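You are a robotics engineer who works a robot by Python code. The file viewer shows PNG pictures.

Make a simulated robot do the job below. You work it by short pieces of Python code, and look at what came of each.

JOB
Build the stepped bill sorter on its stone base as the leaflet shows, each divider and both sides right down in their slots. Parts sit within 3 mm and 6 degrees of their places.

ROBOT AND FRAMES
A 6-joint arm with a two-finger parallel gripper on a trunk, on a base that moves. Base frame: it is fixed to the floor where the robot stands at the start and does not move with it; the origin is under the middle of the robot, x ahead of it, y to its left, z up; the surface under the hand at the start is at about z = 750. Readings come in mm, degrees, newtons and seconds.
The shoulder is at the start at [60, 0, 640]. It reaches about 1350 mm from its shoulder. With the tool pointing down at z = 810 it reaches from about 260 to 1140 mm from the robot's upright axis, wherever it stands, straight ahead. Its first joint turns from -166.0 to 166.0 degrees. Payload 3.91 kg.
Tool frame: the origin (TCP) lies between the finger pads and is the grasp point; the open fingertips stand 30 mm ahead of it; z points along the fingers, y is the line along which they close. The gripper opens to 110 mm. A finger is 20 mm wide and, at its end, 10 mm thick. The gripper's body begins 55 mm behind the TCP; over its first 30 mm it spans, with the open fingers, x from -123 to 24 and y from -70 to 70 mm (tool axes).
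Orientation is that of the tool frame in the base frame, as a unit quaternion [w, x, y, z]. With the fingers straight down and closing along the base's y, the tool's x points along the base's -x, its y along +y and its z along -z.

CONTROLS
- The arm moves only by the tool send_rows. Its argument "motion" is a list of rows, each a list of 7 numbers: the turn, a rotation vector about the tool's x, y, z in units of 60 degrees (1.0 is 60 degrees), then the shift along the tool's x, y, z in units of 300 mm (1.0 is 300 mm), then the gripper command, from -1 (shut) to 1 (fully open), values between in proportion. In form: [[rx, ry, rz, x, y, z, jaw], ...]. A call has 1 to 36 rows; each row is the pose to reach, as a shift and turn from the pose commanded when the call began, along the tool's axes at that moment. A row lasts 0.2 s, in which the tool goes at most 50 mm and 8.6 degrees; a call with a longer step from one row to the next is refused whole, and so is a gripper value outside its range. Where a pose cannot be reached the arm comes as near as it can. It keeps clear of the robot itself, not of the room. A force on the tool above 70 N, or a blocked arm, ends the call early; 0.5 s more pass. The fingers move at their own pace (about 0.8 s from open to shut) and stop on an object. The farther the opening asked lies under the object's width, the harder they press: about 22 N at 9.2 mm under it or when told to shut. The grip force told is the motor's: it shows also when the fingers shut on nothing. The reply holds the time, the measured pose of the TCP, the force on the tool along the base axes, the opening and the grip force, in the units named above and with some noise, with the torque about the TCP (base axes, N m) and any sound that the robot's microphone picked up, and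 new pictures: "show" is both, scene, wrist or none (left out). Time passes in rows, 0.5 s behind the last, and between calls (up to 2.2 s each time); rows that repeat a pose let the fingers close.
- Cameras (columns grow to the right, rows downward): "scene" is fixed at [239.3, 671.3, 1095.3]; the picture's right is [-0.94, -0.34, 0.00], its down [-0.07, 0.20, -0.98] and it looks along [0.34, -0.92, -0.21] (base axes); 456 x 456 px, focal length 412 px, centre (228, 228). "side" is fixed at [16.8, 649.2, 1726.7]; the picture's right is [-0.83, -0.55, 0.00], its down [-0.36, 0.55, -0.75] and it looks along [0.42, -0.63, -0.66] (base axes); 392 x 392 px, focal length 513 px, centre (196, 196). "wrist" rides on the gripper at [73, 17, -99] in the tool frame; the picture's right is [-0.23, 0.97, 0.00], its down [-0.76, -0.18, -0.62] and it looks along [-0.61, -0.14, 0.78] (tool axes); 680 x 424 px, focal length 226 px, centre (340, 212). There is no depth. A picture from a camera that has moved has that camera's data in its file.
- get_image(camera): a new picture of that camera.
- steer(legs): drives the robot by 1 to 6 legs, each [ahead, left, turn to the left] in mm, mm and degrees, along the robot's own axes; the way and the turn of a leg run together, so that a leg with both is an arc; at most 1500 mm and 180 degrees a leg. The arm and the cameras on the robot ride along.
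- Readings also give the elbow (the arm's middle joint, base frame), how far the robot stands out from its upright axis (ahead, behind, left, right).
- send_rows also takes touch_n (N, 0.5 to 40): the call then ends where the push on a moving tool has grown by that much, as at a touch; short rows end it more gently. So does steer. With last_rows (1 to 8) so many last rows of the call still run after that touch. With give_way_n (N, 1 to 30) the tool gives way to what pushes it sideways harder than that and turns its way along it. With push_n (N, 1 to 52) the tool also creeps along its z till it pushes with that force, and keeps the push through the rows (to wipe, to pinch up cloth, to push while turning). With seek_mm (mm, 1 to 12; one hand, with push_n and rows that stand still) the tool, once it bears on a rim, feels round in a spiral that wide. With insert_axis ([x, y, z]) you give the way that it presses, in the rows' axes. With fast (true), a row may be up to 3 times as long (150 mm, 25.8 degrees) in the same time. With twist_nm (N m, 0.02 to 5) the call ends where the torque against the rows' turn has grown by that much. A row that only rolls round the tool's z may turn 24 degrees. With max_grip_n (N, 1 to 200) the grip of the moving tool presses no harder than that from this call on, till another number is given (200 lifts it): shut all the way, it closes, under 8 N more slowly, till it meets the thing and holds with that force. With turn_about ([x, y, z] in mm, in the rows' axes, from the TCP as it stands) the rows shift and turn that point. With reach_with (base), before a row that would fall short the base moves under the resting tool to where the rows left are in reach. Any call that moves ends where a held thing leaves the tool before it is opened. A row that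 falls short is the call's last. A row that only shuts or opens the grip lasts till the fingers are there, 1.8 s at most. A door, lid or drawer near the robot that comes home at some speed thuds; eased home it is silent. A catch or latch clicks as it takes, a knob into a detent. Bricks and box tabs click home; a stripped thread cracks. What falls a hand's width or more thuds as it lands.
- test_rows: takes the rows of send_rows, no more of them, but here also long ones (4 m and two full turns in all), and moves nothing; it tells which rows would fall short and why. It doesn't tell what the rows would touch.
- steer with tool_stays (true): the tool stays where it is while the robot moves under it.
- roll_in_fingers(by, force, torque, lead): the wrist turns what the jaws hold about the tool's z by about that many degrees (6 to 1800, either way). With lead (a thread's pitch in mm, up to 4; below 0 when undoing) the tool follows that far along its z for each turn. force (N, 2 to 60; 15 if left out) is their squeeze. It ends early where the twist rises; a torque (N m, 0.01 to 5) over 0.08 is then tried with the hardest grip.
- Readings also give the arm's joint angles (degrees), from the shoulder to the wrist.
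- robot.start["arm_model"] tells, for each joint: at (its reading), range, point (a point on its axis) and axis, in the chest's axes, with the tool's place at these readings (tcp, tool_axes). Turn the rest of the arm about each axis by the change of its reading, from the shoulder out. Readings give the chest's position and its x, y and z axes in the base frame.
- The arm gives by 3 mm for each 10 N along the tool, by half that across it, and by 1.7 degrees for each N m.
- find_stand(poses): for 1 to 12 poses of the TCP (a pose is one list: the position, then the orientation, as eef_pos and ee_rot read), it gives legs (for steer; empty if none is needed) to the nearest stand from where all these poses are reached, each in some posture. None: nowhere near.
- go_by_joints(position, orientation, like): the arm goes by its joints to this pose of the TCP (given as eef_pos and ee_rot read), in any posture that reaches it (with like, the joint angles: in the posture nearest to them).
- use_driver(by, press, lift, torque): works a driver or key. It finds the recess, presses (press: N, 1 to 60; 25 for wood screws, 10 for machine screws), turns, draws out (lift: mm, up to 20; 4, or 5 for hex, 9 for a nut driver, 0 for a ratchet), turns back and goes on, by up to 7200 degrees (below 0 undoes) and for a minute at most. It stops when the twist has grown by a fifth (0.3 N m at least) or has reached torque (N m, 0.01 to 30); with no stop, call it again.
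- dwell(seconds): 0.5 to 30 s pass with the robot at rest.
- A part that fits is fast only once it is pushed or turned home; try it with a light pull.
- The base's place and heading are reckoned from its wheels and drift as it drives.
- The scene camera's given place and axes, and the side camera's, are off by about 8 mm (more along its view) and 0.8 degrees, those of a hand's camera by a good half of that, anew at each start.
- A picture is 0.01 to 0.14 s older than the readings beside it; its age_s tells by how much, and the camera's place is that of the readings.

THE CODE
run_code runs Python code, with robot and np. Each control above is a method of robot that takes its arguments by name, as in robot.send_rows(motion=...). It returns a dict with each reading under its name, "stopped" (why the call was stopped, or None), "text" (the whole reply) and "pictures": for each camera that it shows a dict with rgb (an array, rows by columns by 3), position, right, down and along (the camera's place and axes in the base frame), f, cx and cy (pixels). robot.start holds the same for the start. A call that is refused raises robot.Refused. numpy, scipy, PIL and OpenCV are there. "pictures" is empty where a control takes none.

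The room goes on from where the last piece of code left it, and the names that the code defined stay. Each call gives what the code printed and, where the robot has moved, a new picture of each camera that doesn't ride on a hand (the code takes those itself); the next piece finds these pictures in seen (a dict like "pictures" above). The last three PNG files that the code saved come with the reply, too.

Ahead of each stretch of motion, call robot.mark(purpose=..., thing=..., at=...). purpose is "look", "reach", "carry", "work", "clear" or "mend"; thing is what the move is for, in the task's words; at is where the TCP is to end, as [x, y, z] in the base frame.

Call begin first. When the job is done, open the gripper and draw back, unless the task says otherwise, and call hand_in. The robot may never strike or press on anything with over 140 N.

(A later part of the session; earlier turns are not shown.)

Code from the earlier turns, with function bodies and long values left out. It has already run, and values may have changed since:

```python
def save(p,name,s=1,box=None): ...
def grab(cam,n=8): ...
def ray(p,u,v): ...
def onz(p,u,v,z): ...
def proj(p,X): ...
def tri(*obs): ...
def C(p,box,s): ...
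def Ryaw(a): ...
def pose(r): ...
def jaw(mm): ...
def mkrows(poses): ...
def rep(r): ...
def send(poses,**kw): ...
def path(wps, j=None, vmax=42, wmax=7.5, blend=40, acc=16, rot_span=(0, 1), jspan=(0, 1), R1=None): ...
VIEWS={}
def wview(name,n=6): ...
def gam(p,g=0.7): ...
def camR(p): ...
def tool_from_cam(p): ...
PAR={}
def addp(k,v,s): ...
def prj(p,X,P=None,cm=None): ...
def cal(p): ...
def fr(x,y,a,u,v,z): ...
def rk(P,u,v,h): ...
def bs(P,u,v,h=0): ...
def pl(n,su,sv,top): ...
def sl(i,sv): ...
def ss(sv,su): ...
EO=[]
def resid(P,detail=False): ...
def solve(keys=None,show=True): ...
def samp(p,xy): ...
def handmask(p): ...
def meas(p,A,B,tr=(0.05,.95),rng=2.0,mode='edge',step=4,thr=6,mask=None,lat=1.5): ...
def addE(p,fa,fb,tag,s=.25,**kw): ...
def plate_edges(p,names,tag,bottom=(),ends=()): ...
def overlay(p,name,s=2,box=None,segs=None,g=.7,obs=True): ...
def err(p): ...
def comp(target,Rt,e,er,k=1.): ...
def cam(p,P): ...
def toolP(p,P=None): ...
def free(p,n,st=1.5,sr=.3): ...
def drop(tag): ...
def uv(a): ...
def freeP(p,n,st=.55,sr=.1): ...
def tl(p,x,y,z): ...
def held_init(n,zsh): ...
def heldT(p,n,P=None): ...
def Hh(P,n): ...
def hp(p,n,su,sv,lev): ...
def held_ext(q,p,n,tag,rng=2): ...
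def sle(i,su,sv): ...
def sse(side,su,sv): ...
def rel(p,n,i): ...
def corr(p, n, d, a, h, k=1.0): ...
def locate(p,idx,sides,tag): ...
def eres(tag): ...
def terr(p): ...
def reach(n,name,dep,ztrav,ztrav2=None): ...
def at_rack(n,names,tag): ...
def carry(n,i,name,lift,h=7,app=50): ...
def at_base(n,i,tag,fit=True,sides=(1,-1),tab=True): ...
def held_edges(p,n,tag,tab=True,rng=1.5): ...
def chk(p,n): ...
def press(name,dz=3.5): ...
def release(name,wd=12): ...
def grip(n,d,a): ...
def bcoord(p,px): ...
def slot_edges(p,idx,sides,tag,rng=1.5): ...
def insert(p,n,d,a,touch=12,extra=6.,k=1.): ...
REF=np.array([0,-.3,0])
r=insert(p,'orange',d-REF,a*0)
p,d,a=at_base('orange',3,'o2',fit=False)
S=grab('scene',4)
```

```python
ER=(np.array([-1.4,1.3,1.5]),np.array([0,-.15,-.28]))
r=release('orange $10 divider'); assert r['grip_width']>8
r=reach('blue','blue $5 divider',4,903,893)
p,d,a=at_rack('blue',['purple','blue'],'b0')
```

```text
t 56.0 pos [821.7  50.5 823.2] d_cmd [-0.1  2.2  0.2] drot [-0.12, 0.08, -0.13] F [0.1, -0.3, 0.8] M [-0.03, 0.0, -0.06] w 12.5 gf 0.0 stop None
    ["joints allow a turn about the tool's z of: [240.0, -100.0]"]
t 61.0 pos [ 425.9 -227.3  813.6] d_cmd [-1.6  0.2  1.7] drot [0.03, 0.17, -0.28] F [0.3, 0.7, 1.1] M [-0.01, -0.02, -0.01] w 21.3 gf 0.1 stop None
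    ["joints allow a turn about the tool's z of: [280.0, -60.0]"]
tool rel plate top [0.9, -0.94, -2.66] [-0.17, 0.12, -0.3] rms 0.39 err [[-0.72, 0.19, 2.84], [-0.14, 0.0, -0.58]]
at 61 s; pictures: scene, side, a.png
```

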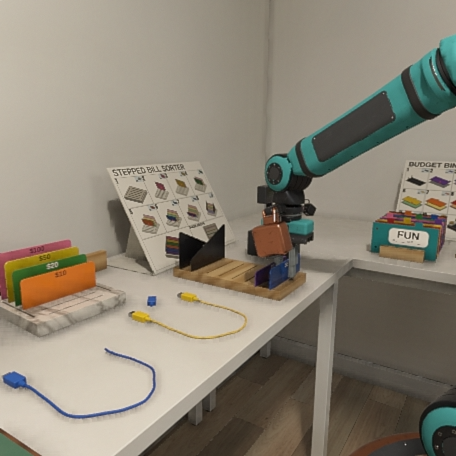

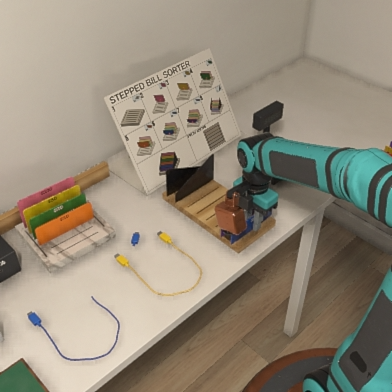

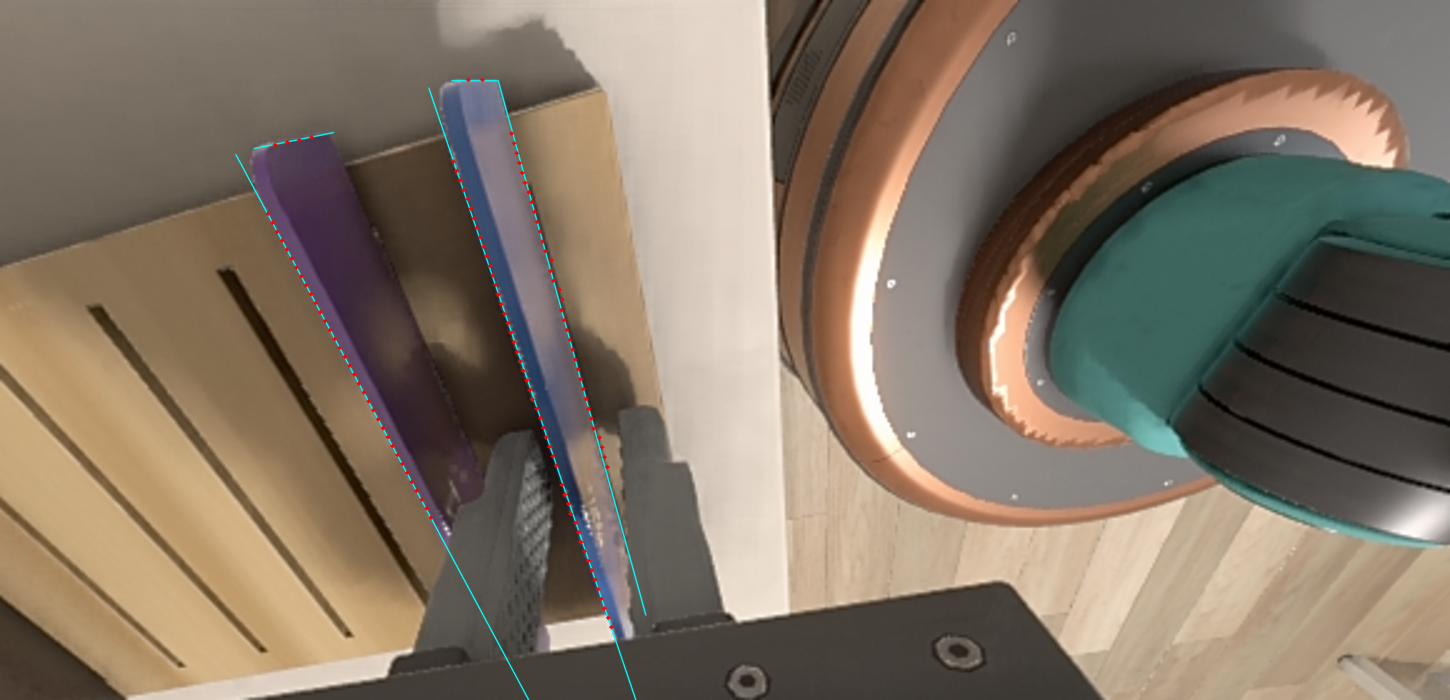

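```python
EB=(np.array([-.7,1.7,.8]),np.array([.08,0.05,-.1]))
d[2]-=.5
r=grip('blue',d,a)
assert 1.5<r['grip_width']<4
r=carry('blue',2,'blue $5 divider',85,h=5.,app=50)
p,d,a=at_base('blue',2,'b1'); chk(p,'blue')
```

```text
t 61.6 pos [ 427.1 -226.8  812.9] d_cmd [0.5 0.5 1. ] drot [0.14, 0.41, -0.05] F [-0.2, -0.2, 0.1] M [0.02, 0.02, -0.01] w 2.3 gf 21.9 stop None
    ["joints allow a turn about the tool's z of: [280.0, -60.0]"]
{'blue_hx': -0.43, 'blue_hy': -0.04, 'blue_hz': 43.32, 'blue_hrx': 0.05, 'blue_hry': -0.17, 'blue_hrz': -0.04} prior x -0.9362862715296522
t 66.3 pos [794.8  59.2 840.3] d_cmd [-1.1  2.6  1.5] drot [-0.07, 0.16, 0.18] F [0.4, 0.3, 0.4] M [0.01, -0.02, -0.01] w 2.4 gf 21.9 stop None
    ["joints allow a turn about the tool's z of: [240.0, -100.0]"]
rms 0.65 blue_hx=-0.335±0.05  blue_hy=-0.208±0.08  blue_hz=43.238±0.29  blue_hrx=0.130±0.07  blue_hry=-0.047±0.13  blue_hrz=-0.084±0.06
[-0.53, -0.53, -0.66, -0.54, -0.39, -0.21, -0.23, -0.38, -0.38, -0.31, -0.28, -0.21, -0.29, -0.27, -0.29, -0.23, -0.05, 0.1, 0.24, 0.34, 0.3, 0.21, 0.22, 0.14, -0.16, -0.16, -0.18]
[0.12, -0.09, 0.0, 0.13, 0.2, 0.23, 0.1, 0.21, -0.87]
[0.08, 0.06, 0.06, -0.03, -0.03, -0.11]
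[-0.03, -0.06, -0.08, -0.05, -0.02, -0.03, 0.01, 0.04, 0.06, 0.03, 0.05, 0.05, 0.09, 0.09, 0.12, 0.13, 0.14, 0.13, 0.19, 0.18, 0.28]
tab rel slot (u,v,h) [-0.62, 0.43, 5.4] rot [-0.25, -0.04, 0.38]
err [[-1.25, 2.58, 1.13], [-0.03, 0.12, 0.23]]
at 66 s; pictures: scene, side, a.png, b.png
```

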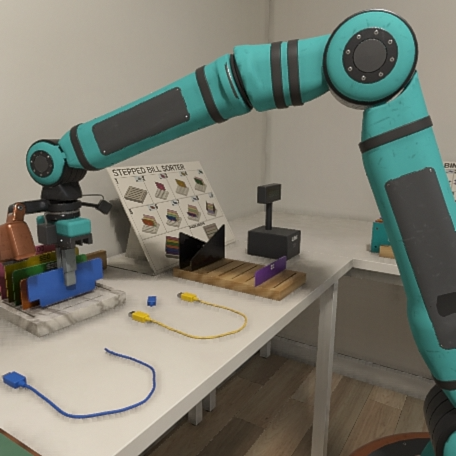

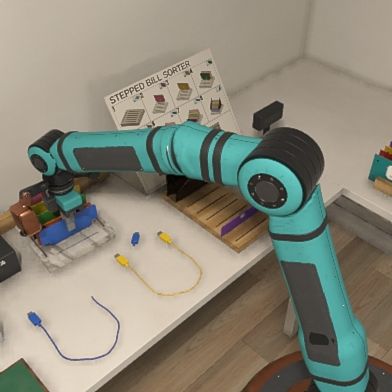

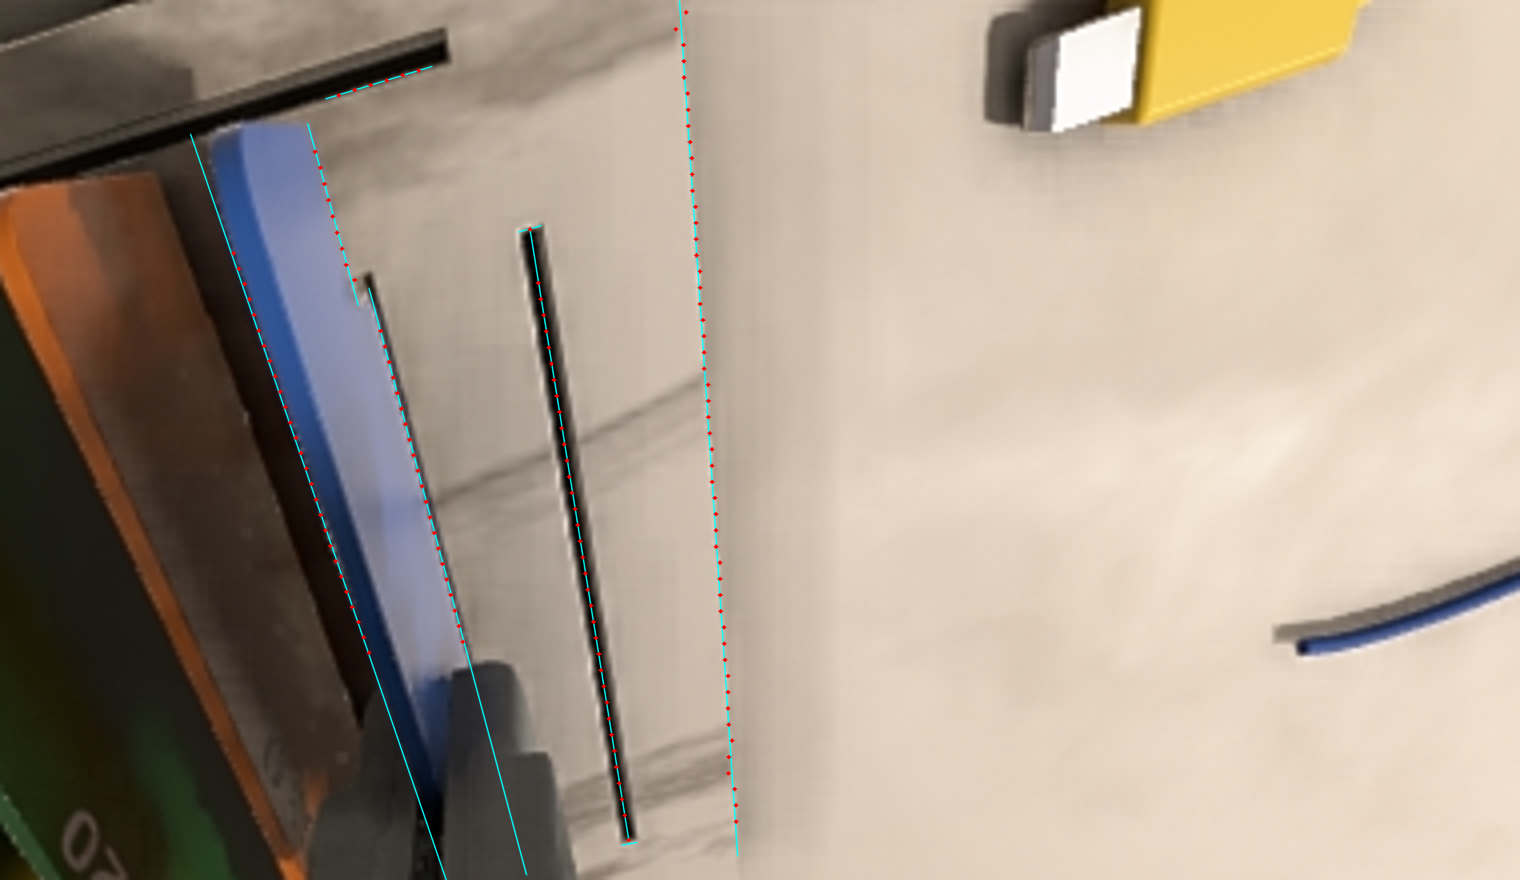

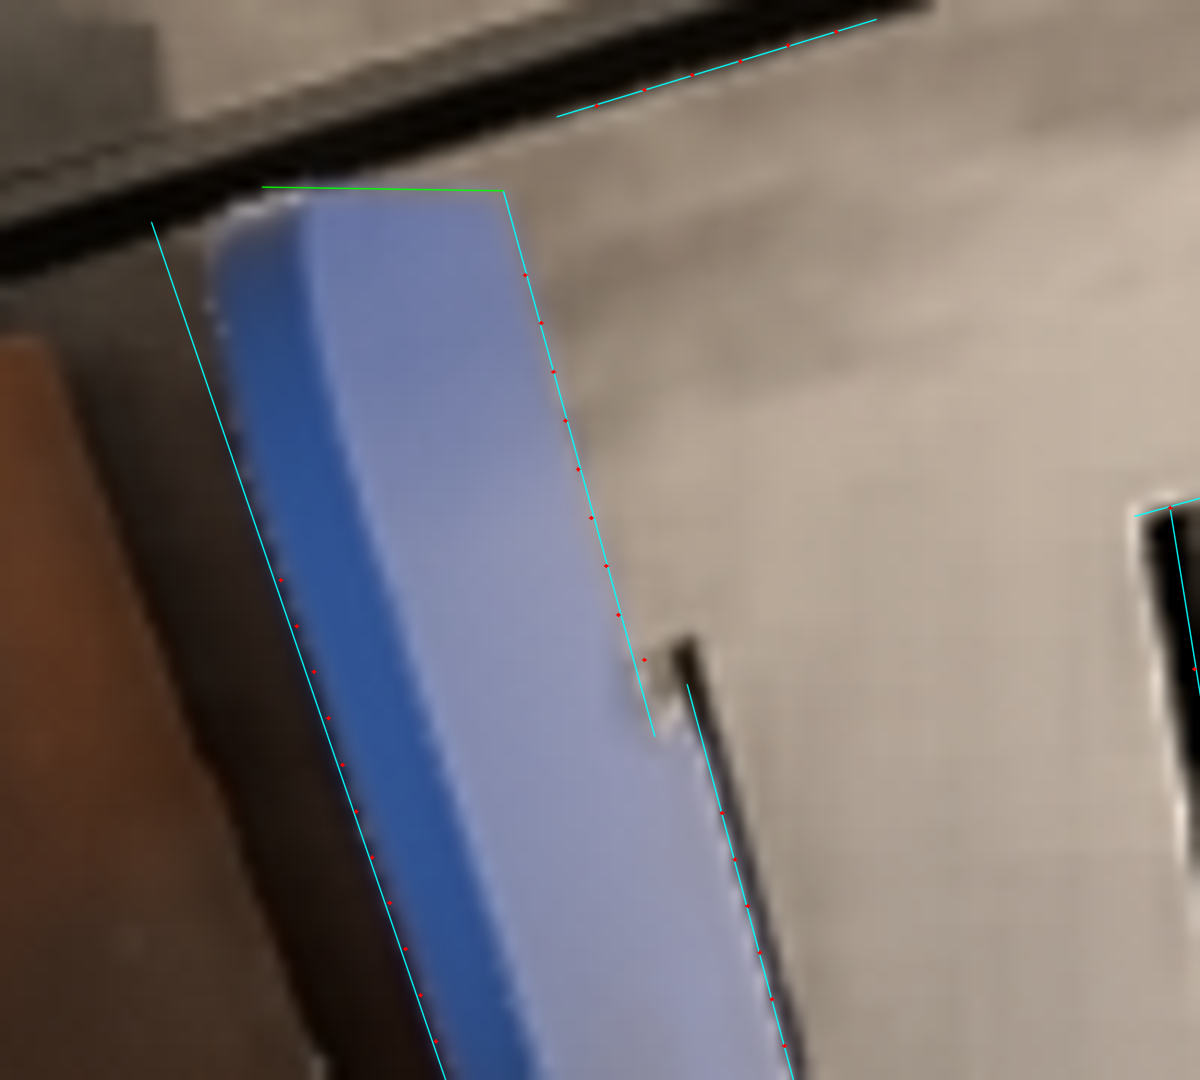

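```python
def sliver(q,i):
    c=bcoord(q,meas(q,bs(PAR,(i-3.5)*PAR['bp']-2.1,-55),bs(PAR,(i-3.5)*PAR['bp']-2.1,20),rng=.9,thr=8))
    if len(c)<4: return None
    k=np.polyfit(c[:,1],c[:,0]-(i-3.5)*PAR['bp'],1); return len(c),'u@-30',round(float(np.polyval(k,-30)),2),'deg',round(float(np.degrees(k[0])),2)
for nm,i in (('y1',5),('g2',4),('o1',3),('b1',2)):
    q=VIEWS[nm]; c=bcoord(q,meas(q,sle(i-1,0,-1)(PAR),sle(i-1,0,1)(PAR),mode='dark',rng=3.5,thr=25)); k=np.polyfit(c[:,1],c[:,0]-(i-4.5)*PAR['bp'],1)
    c=bcoord(q,meas(q,bs(PAR,-91.9,-80),bs(PAR,-91.9,40),thr=3)); k2=np.polyfit(c[:,1],c[:,0],1)
    print(nm,sliver(q,i),'next slot',round(k[1],2),round(np.degrees(k[0]),2),'front',round(k2[1],2),round(np.degrees(k2[0]),2))
q=VIEWS['b1']; print(bcoord(q,meas(q,sse(-1,-1,-1)(PAR),sse(-1,-1,1)(PAR),tr=(.5,.8),lat=.5,rng=2.5)).round(2).tolist())
```

```text
y1 (8, 'u@-30', -2.18, 'deg', 0.15) next slot 0.06 0.05 front -91.87 -0.02
g2 None next slot 0.08 0.06 front -91.85 0.05
o1 None next slot 0.08 0.06 front -91.92 -0.02
b1 None next slot 0.06 -0.02 front -92.08 -0.06
[[-60.54, -82.6, 0.0]]
at 66 s; pictures: none, as the robot has not moved
```

```python
def prof(q,i,v0,v1):
    us=np.arange(-5,2,.05); vs=np.linspace(v0,v1,15)
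    X=np.array([[bs(PAR,(i-3.5)*PAR['bp']+u,v) for v in vs] for u in us]); px=prj(q,X.reshape(-1,3)).reshape(len(us),len(vs),2)
    y=samp(q,px).mean(1)@[.3,.59,.11]; g=np.gradient(y); m=np.argmin(y)
    return round(us[np.argmin(g[:m+1])],2),round(us[m],2),round(y[m]/y[:20].mean(),2)
def tabproj(q,n,i,v):
    o,R=heldT(q,n); X=o+R@np.array([-PAR['pt']/2,v,-PAR['td']]); return round(bcoord(q,prj(q,X))[0,0]-(i-3.5)*PAR['bp'],2)
for nm,n,i in (('y1','yellow',5),('g2','green',4),('o1','orange',3),('b1','blue',2)):
    q=VIEWS[nm]; print(nm,[ (tuple(map(float,prof(q,i,v-10,v+10))),float(tabproj(q,n,i,v))) for v in (-45,-20,0)])
```

```text
y1 [((-2.2, -1.6, 0.41), -0.81), ((-2.25, -1.7, 0.51), -0.94), ((-2.3, -1.75, 0.59), -1.03)]
g2 [((-2.45, -2.0, 0.57), -1.49), ((-2.45, -1.95, 0.58), -1.4), ((-2.4, -1.85, 0.61), -1.33)]
o1 [((-2.45, -2.0, 0.61), -1.46), ((-2.4, -1.95, 0.64), -1.4), ((-2.4, -1.95, 0.65), -1.35)]
b1 [((-2.25, -1.8, 0.44), -1.28), ((-2.4, -1.9, 0.53), -1.46), ((-2.45, -2.0, 0.64), -1.61)]
at 66 s; pictures: none, as the robot has not moved
```

```python
r=insert(p,'blue',d-np.array([-.1,-.2,0]),a*[0,0,.9])
p,d,a=at_base('blue',2,'b2',fit=False); S=grab('scene',4); save(S,'b.png',7,(0,215,135,345))
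```

```text
t 69.0 pos [795.8  57.  816.6] d_cmd [-0.4  1.1  6.2] drot [0.09, 0.14, 0.11] F [-0.1, -0.1, 1.6] M [0.09, 0.0, 0.01] w 2.4 gf 21.8 stop stopped in row 9: the force on the tool changed by as much as was asked; the commanded pose now lies on the row's line, as far along as the tool got
    ["joints allow a turn about the tool's z of: [240.0, -100.0]", "stopped in row 9: the force on the tool changed by as much as was asked; the commanded pose now lies on the row's line, as far along as the tool got"]
tab rel slot (u,v,h) [0.17, -0.74, -18.72] rot [-0.04, 0.07, -0.09]
err [[-1.1, 1.74, 1.1], [0.21, 0.17, 0.11]]
at 69 s; pictures: scene, side, a.png, b.png
```

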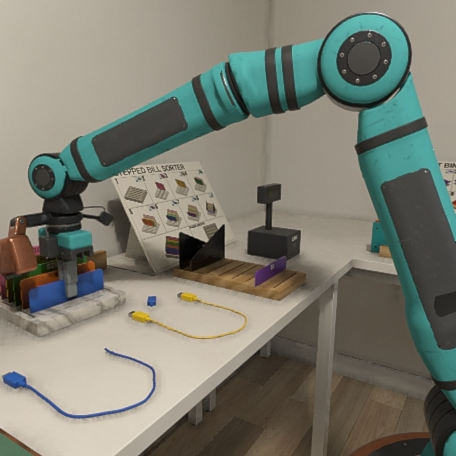

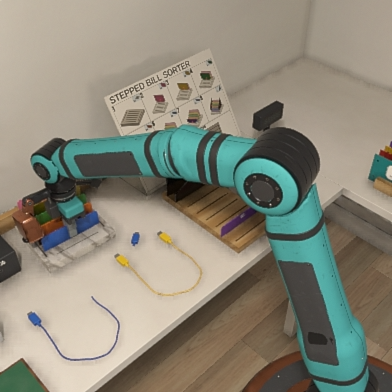

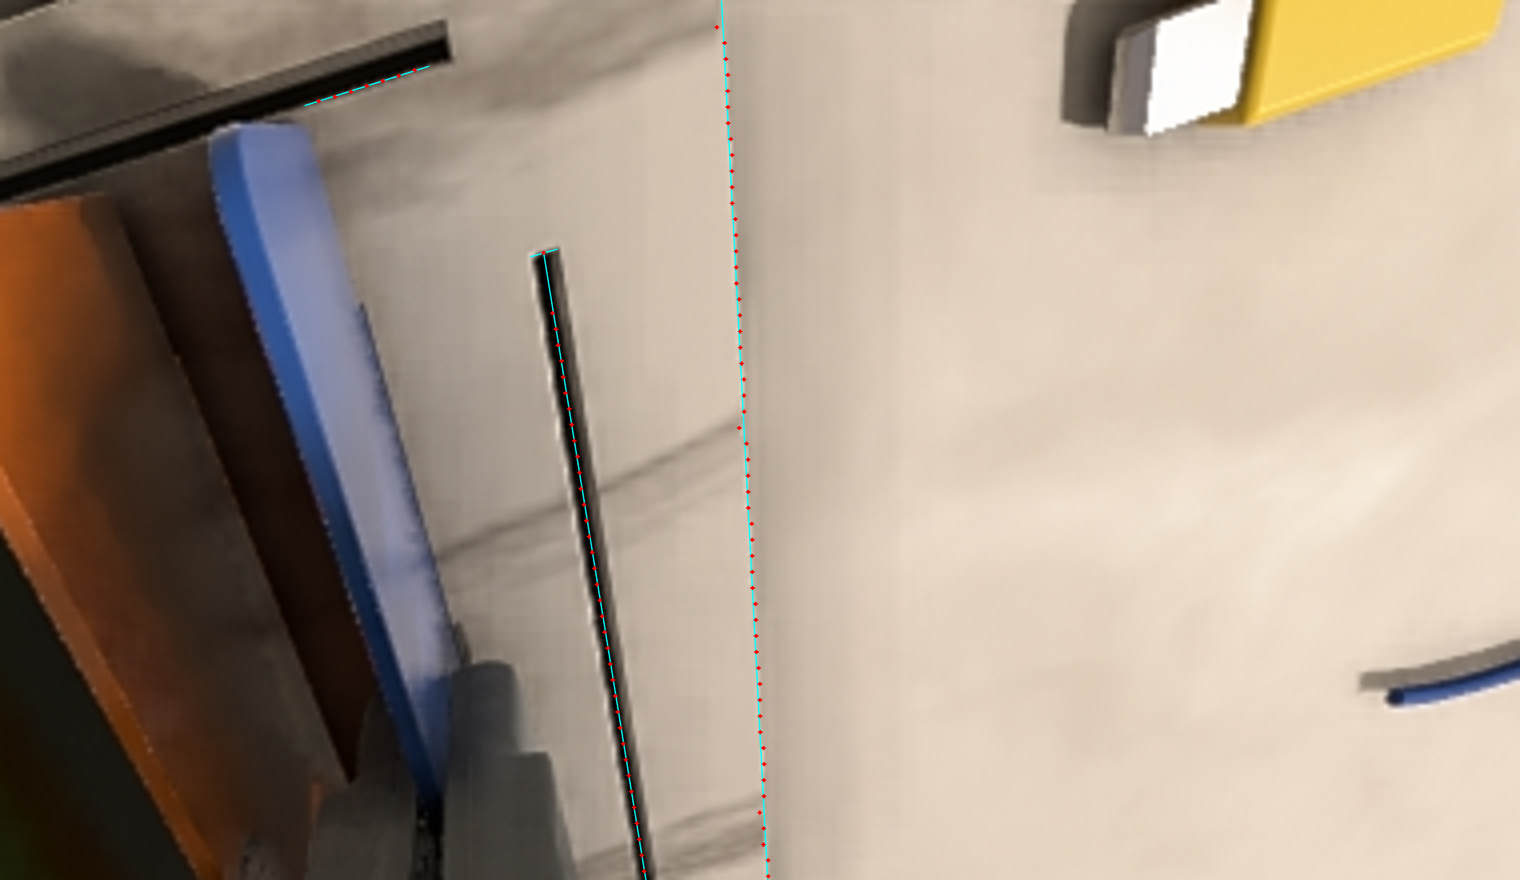

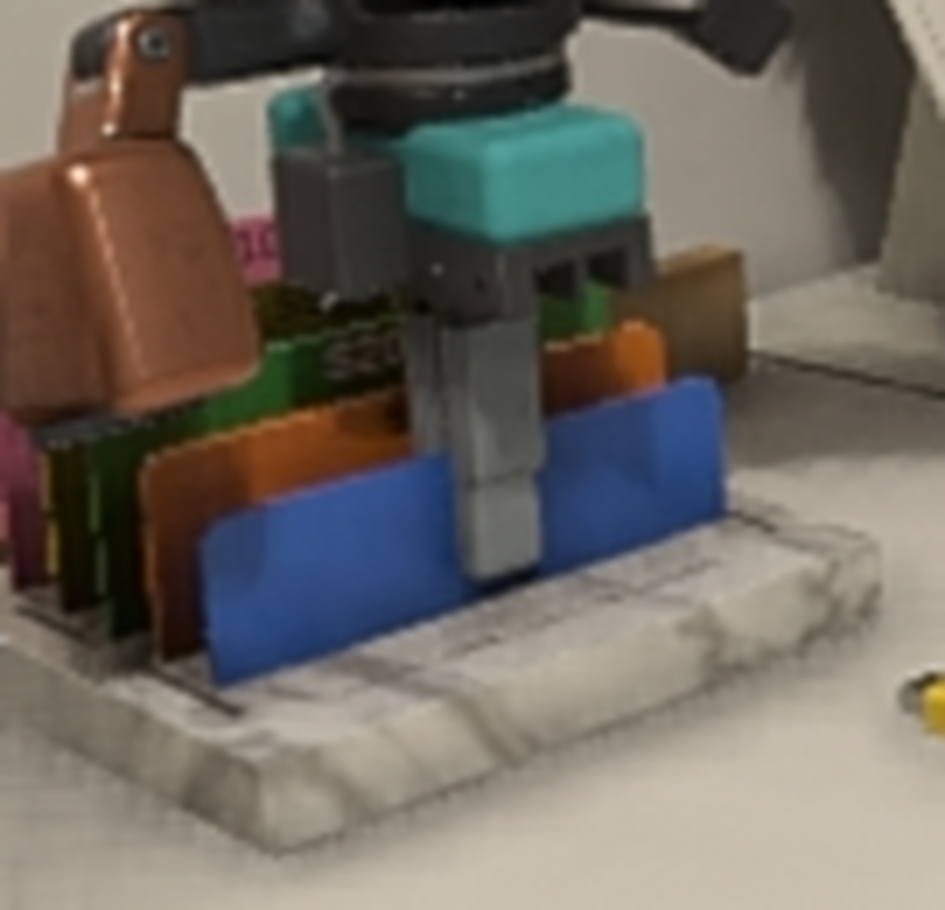

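```python
ER=(np.array([-.9,.5,1.8]),np.array([-.05,-.05,-.45]))
r=release('blue $5 divider'); assert r['grip_width']>8
r=reach('purple','purple $1 divider',-4,892,882)
p,d,a=at_rack('purple',['purple'],'p0')
```

```text
t 69.7 pos [795.7  56.8 817.1] d_cmd [-0.5  0.9  1.8] drot [0.12, 0.3, 0.11] F [-0.2, 0.3, -0.7] M [-0.02, 0.01, 0.0] w 12.3 gf 0.1 stop None
    ["joints allow a turn about the tool's z of: [240.0, -100.0]"]
t 74.2 pos [ 461.3 -231.9  808.9] d_cmd [-0.8  2.5  1.2] drot [0.13, 0.09, -0.13] F [-0.1, 0.0, 0.1] M [0.01, 0.01, -0.01] w 22.1 gf 0.0 stop None
    ["joints allow a turn about the tool's z of: [280.0, -60.0]"]
tool rel plate top [0.23, 0.77, 3.28] [0.12, 0.09, 0.27] rms 0.4 err [[-0.51, 1.2, 1.08], [0.08, 0.01, -0.18]]
at 74 s; pictures: scene, side, a.png
```

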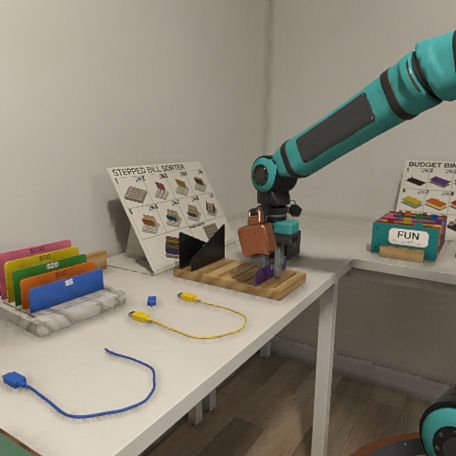

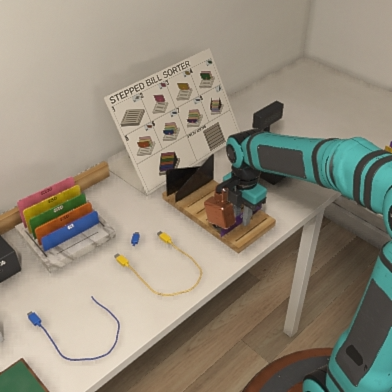

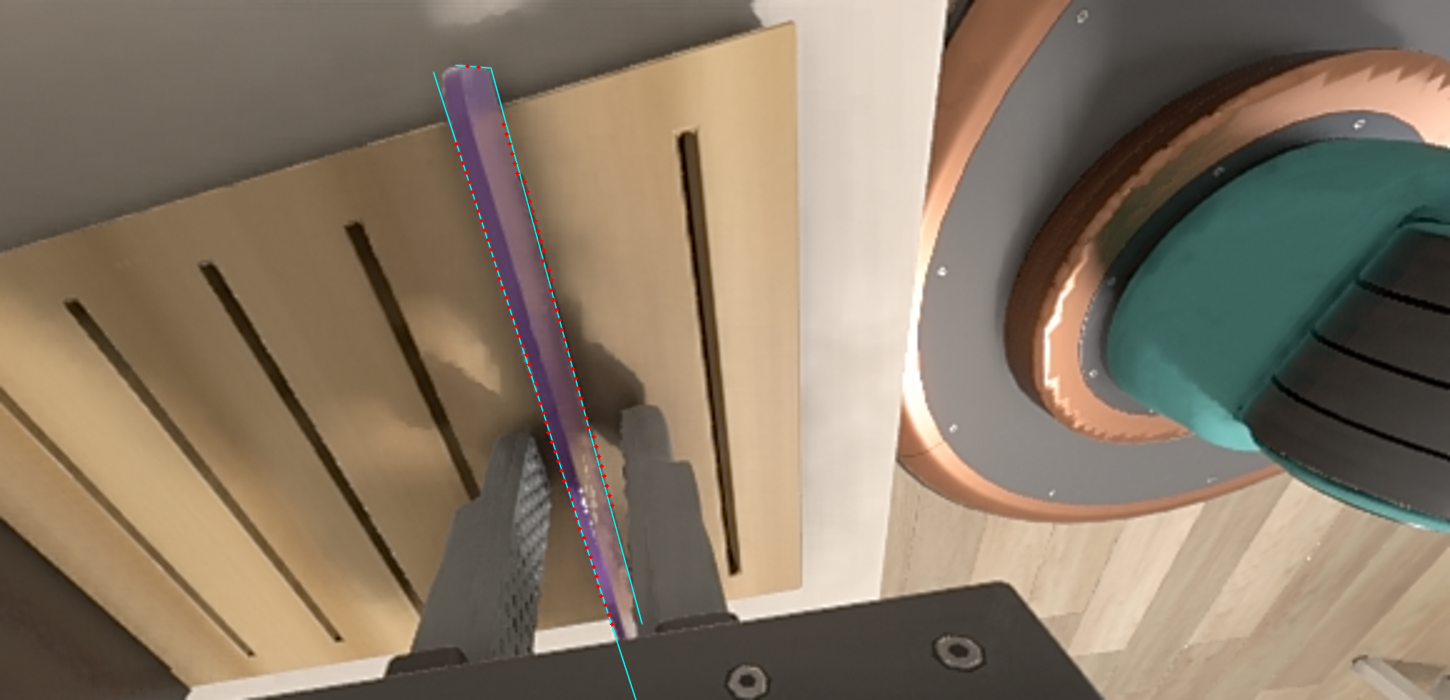

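```python
EB=(np.array([-.8,2.0,.5]),np.array([.05,0.1,.1]))
d[2]-=.5
r=grip('purple',d,a)
assert 1.5<r['grip_width']<4
r=carry('purple',1,'purple $1 divider',70,h=5.5,app=45)
p=wview('p1'); freeP(p,'p1_'); EO.clear()
for rg in (3.5,2):
    EO.clear(); addE(p,lambda P:bs(P,-92.,-80),lambda P:bs(P,-92.,40),'b',rng=rg,thr=3,s=.2); solve(p['keys'],show=False)
rel(p,'purple',1)
segs=[(bs(PAR,-60.54,-81.72),bs(PAR,0,-81.72)),(bs(PAR,-60.54,-81.72),bs(PAR,-60.54,-85)),(sle(1,-1,-1)(PAR),sle(1,1,-1)(PAR))]
overlay(p,'a.png',5,(200,0,480,220),g=1,segs=segs); overlay(p,'b.png',12,(255,0,365,100),g=1,segs=segs)
```

```text
t 74.9 pos [ 461.3 -231.4  808.7] d_cmd [-0.6  3.   1. ] drot [0.22, 0.17, 0.03] F [0.8, 0.2, 0.3] M [-0.03, -0.06, -0.06] w 2.3 gf 21.4 stop None
    ["joints allow a turn about the tool's z of: [280.0, -60.0]"]
{'purple_hx': 1.44, 'purple_hy': -0.04, 'purple_hz': 37.35, 'purple_hrx': 0.05, 'purple_hry': 0.12, 'purple_hrz': -0.04} prior x 0.7689349682535275
t 79.5 pos [769.1  66.8 834.8] d_cmd [-1.4  1.4  1.2] drot [-0.1, -0.08, 0.13] F [0.2, -0.5, 0.0] M [0.01, 0.0, -0.02] w 2.3 gf 21.8 stop None
    ["joints allow a turn about the tool's z of: [240.0, -100.0]"]
tab rel slot (u,v,h) [-0.64, -0.95, 6.23] rot [-0.16, -0.2, 0.02]
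at 79 s; pictures: scene, side, a.png, b.png
```

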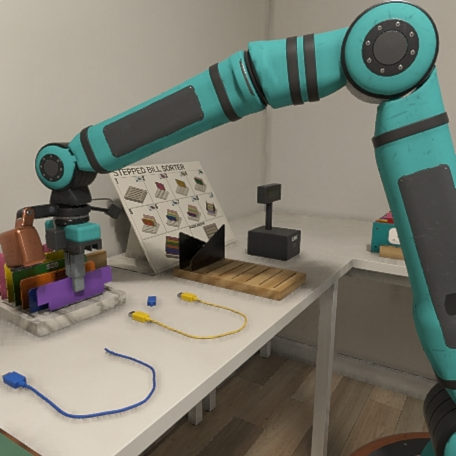

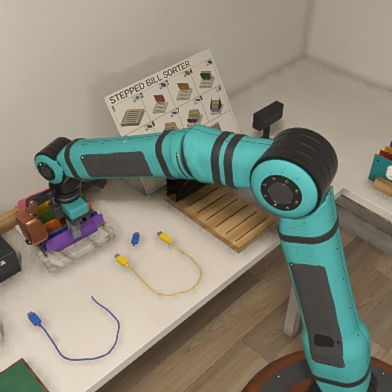

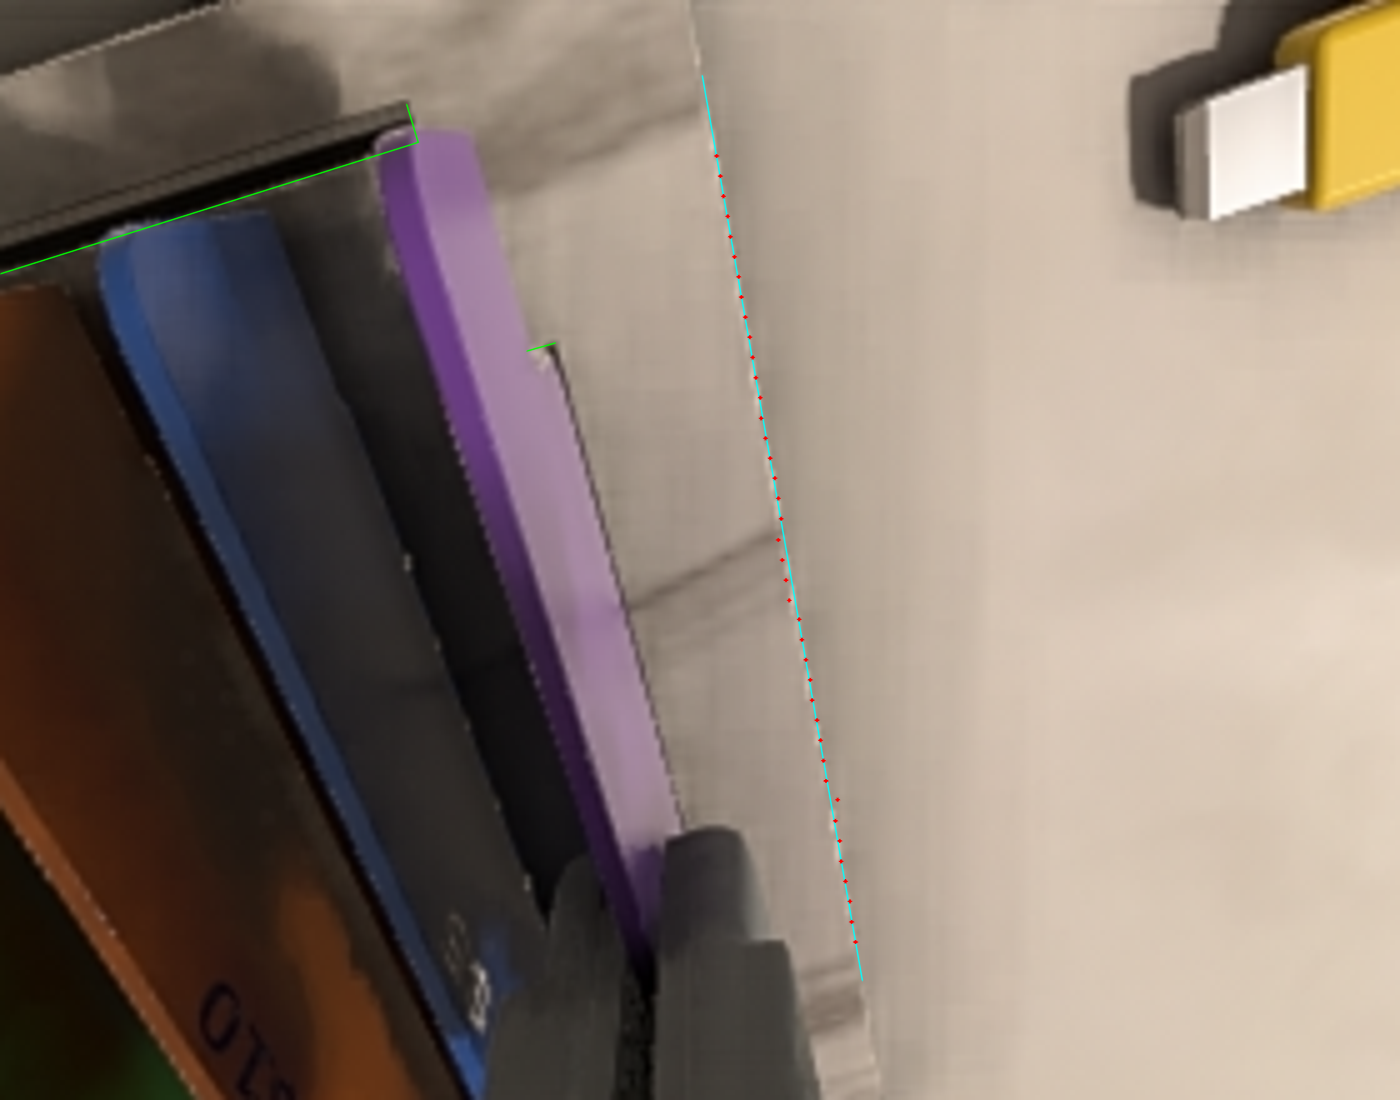

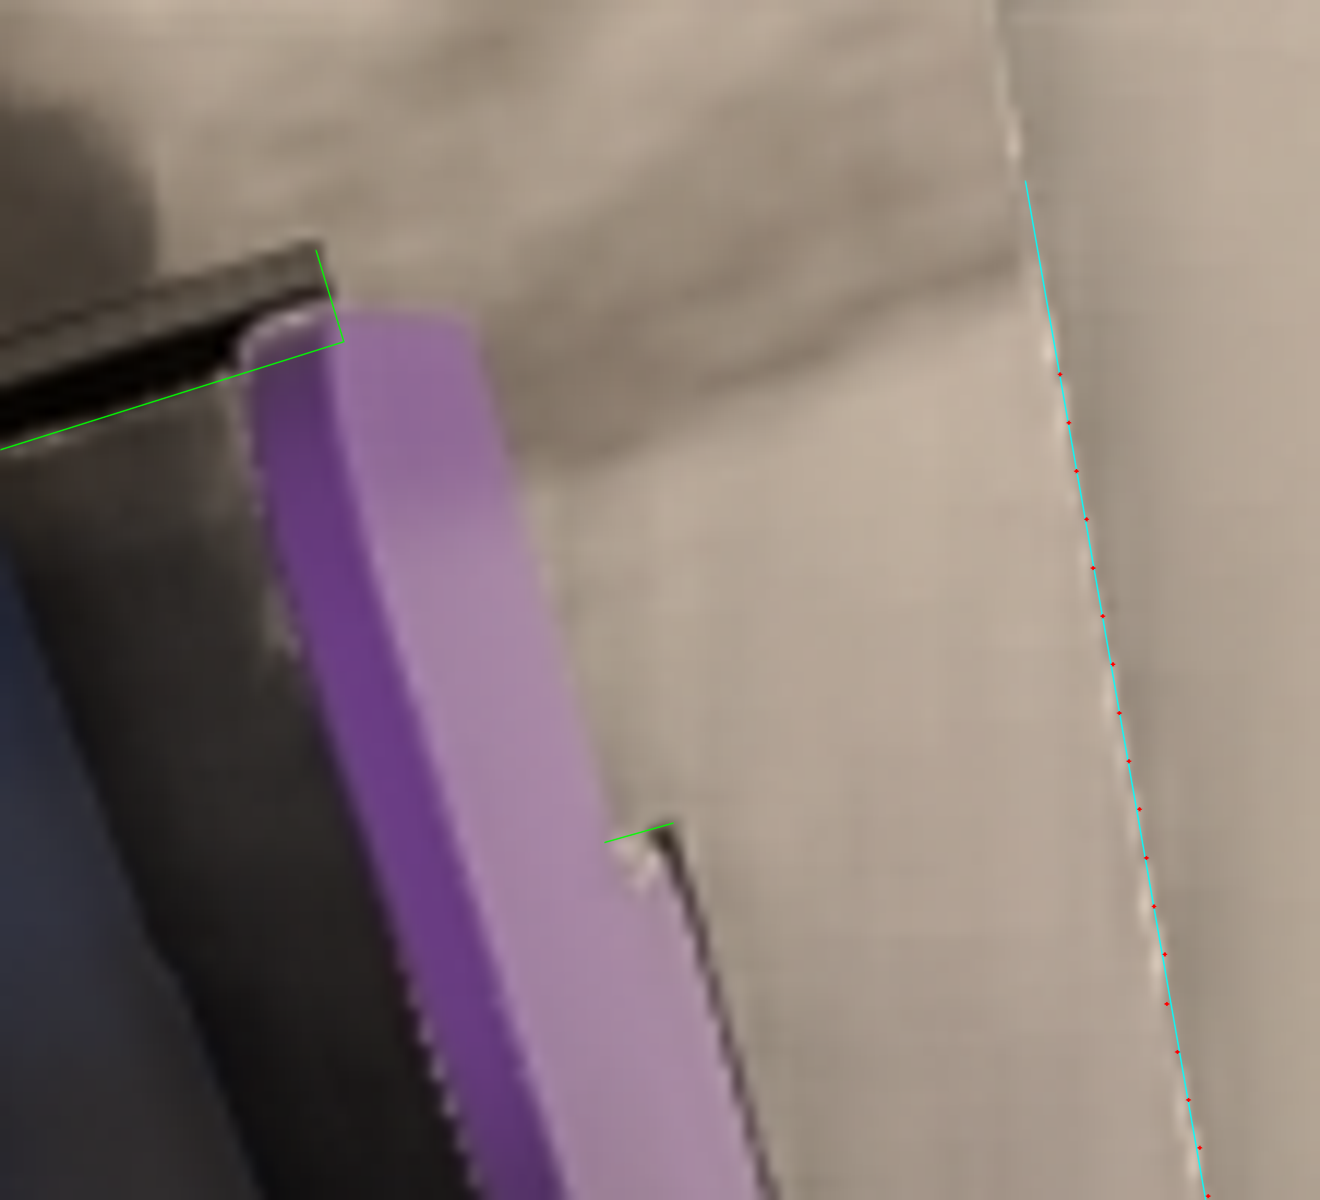

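```python
def loc1(p):
    for rg in (3,1.5):
        EO.clear(); addE(p,lambda P:bs(P,-92.05,-80),lambda P:bs(P,-92.05,40),'b',rng=rg,thr=3,s=.2)
        addE(p,lambda P:bs(P,-55,-81.72),lambda P:bs(P,-44,-81.72),'b',rng=rg,thr=8,s=.15,step=3); solve(p['keys'],show=False)
loc1(p)
for it in range(2):
    drop('h'); held_edges(p,'purple','h'); solve(['purple_h'+k for k in('x','y','z','rx','ry','rz')],show=it==1)
eres('h'); d,a=rel(p,'purple',1)
print([ (tuple(map(float,prof(p,1,v-10,v+10))),float(tabproj(p,'purple',1,v))) for v in (-45,-20,0)])
chk(p,'purple')
```

```text
rms 0.7 purple_hx=1.419±0.05  purple_hy=-0.128±0.06  purple_hz=37.368±0.28  purple_hrx=0.386±0.12  purple_hry=0.009±0.14  purple_hrz=-0.060±0.05
[-1.26, -0.88, -0.76, -0.82, -0.84, -0.74, -0.44, -0.18, 0.02, 0.06, -0.14, -0.08, -0.11, -0.12, -0.1, -0.12, -0.2, -0.24, -0.23, -0.19, -0.12, -0.1, -0.24, -0.29, -0.3, -0.3, -0.38, -0.48, -0.36]
[0.17, 0.12, 0.15, 0.08, -0.5, -0.03, 0.05, 0.17, 0.0, 0.02]
[-0.05, -0.15, 0.12, 0.06]
[0.1, 0.04, 0.05, 0.07, 0.1, 0.05, 0.08, 0.07, 0.11, 0.1, 0.07, 0.14, 0.1, 0.09, 0.17, 0.11, 0.11, 0.15, 0.21, 0.15, 0.24, 0.21]
tab rel slot (u,v,h) [-0.49, -0.75, 6.21] rot [-0.05, -0.54, 0.04]
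[((-2.1, -1.65, 0.66), -1.28), ((-2.15, -1.7, 0.74), -1.3), ((-2.15, -1.7, 0.84), -1.31)]
at 79 s; pictures: b.png
```

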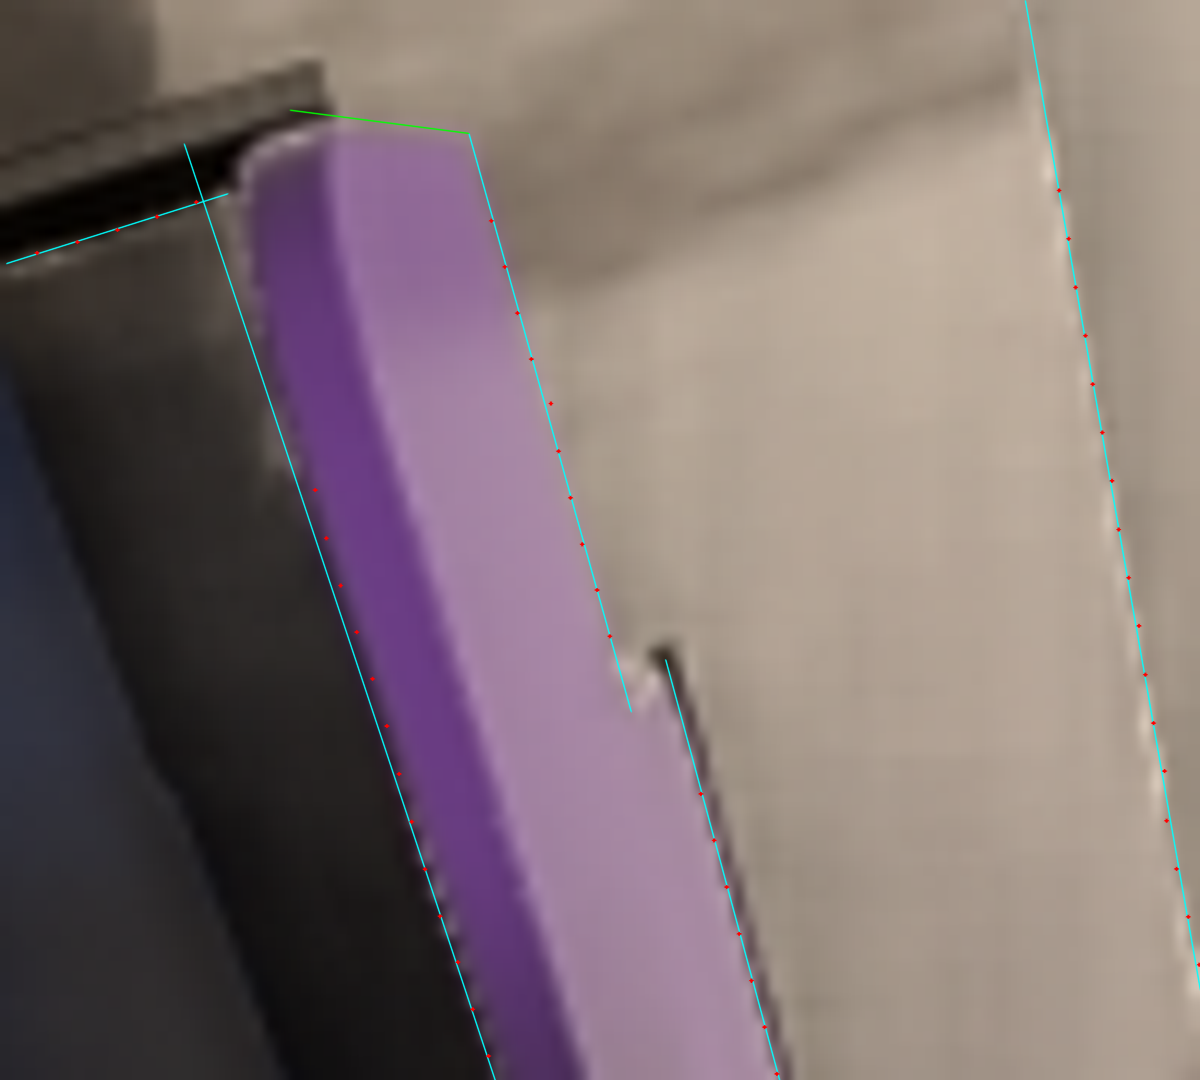

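```python
r=insert(p,'purple',np.array([-.62,-.45,d[2]]),np.array([0,0,.1]),extra=5.5,touch=14)
p=wview('p2'); freeP(p,'p2_'); loc1(p); rel(p,'purple',1); print([x.round(2).tolist() for x in terr(p)])
overlay(p,'a.png',5,(200,0,480,220),g=1); S=grab('scene',4); save(S,'b.png',7,(0,215,135,345))
SCs=grab('scene',8); SCs['kind']='sc'; save(gam(SCs),'c.png',12,(165,215,250,285))
```

```text
t 81.6 pos [769.8  67.7 810.2] d_cmd [-1.4  2.   5.2] drot [-0.01, -0.01, 0.23] F [-1.8, -0.4, 13.9] M [0.06, 0.09, -0.06] w 2.3 gf 22.1 stop None
    ["joints allow a turn about the tool's z of: [240.0, -100.0]"]
tab rel slot (u,v,h) [0.58, 0.01, -17.78] rot [0.07, -0.45, 0.09]
[[-1.25, 1.65, 5.91], [-0.02, 0.0, 0.27]]
at 82 s; pictures: scene, side, a.png, b.png, c.png
```

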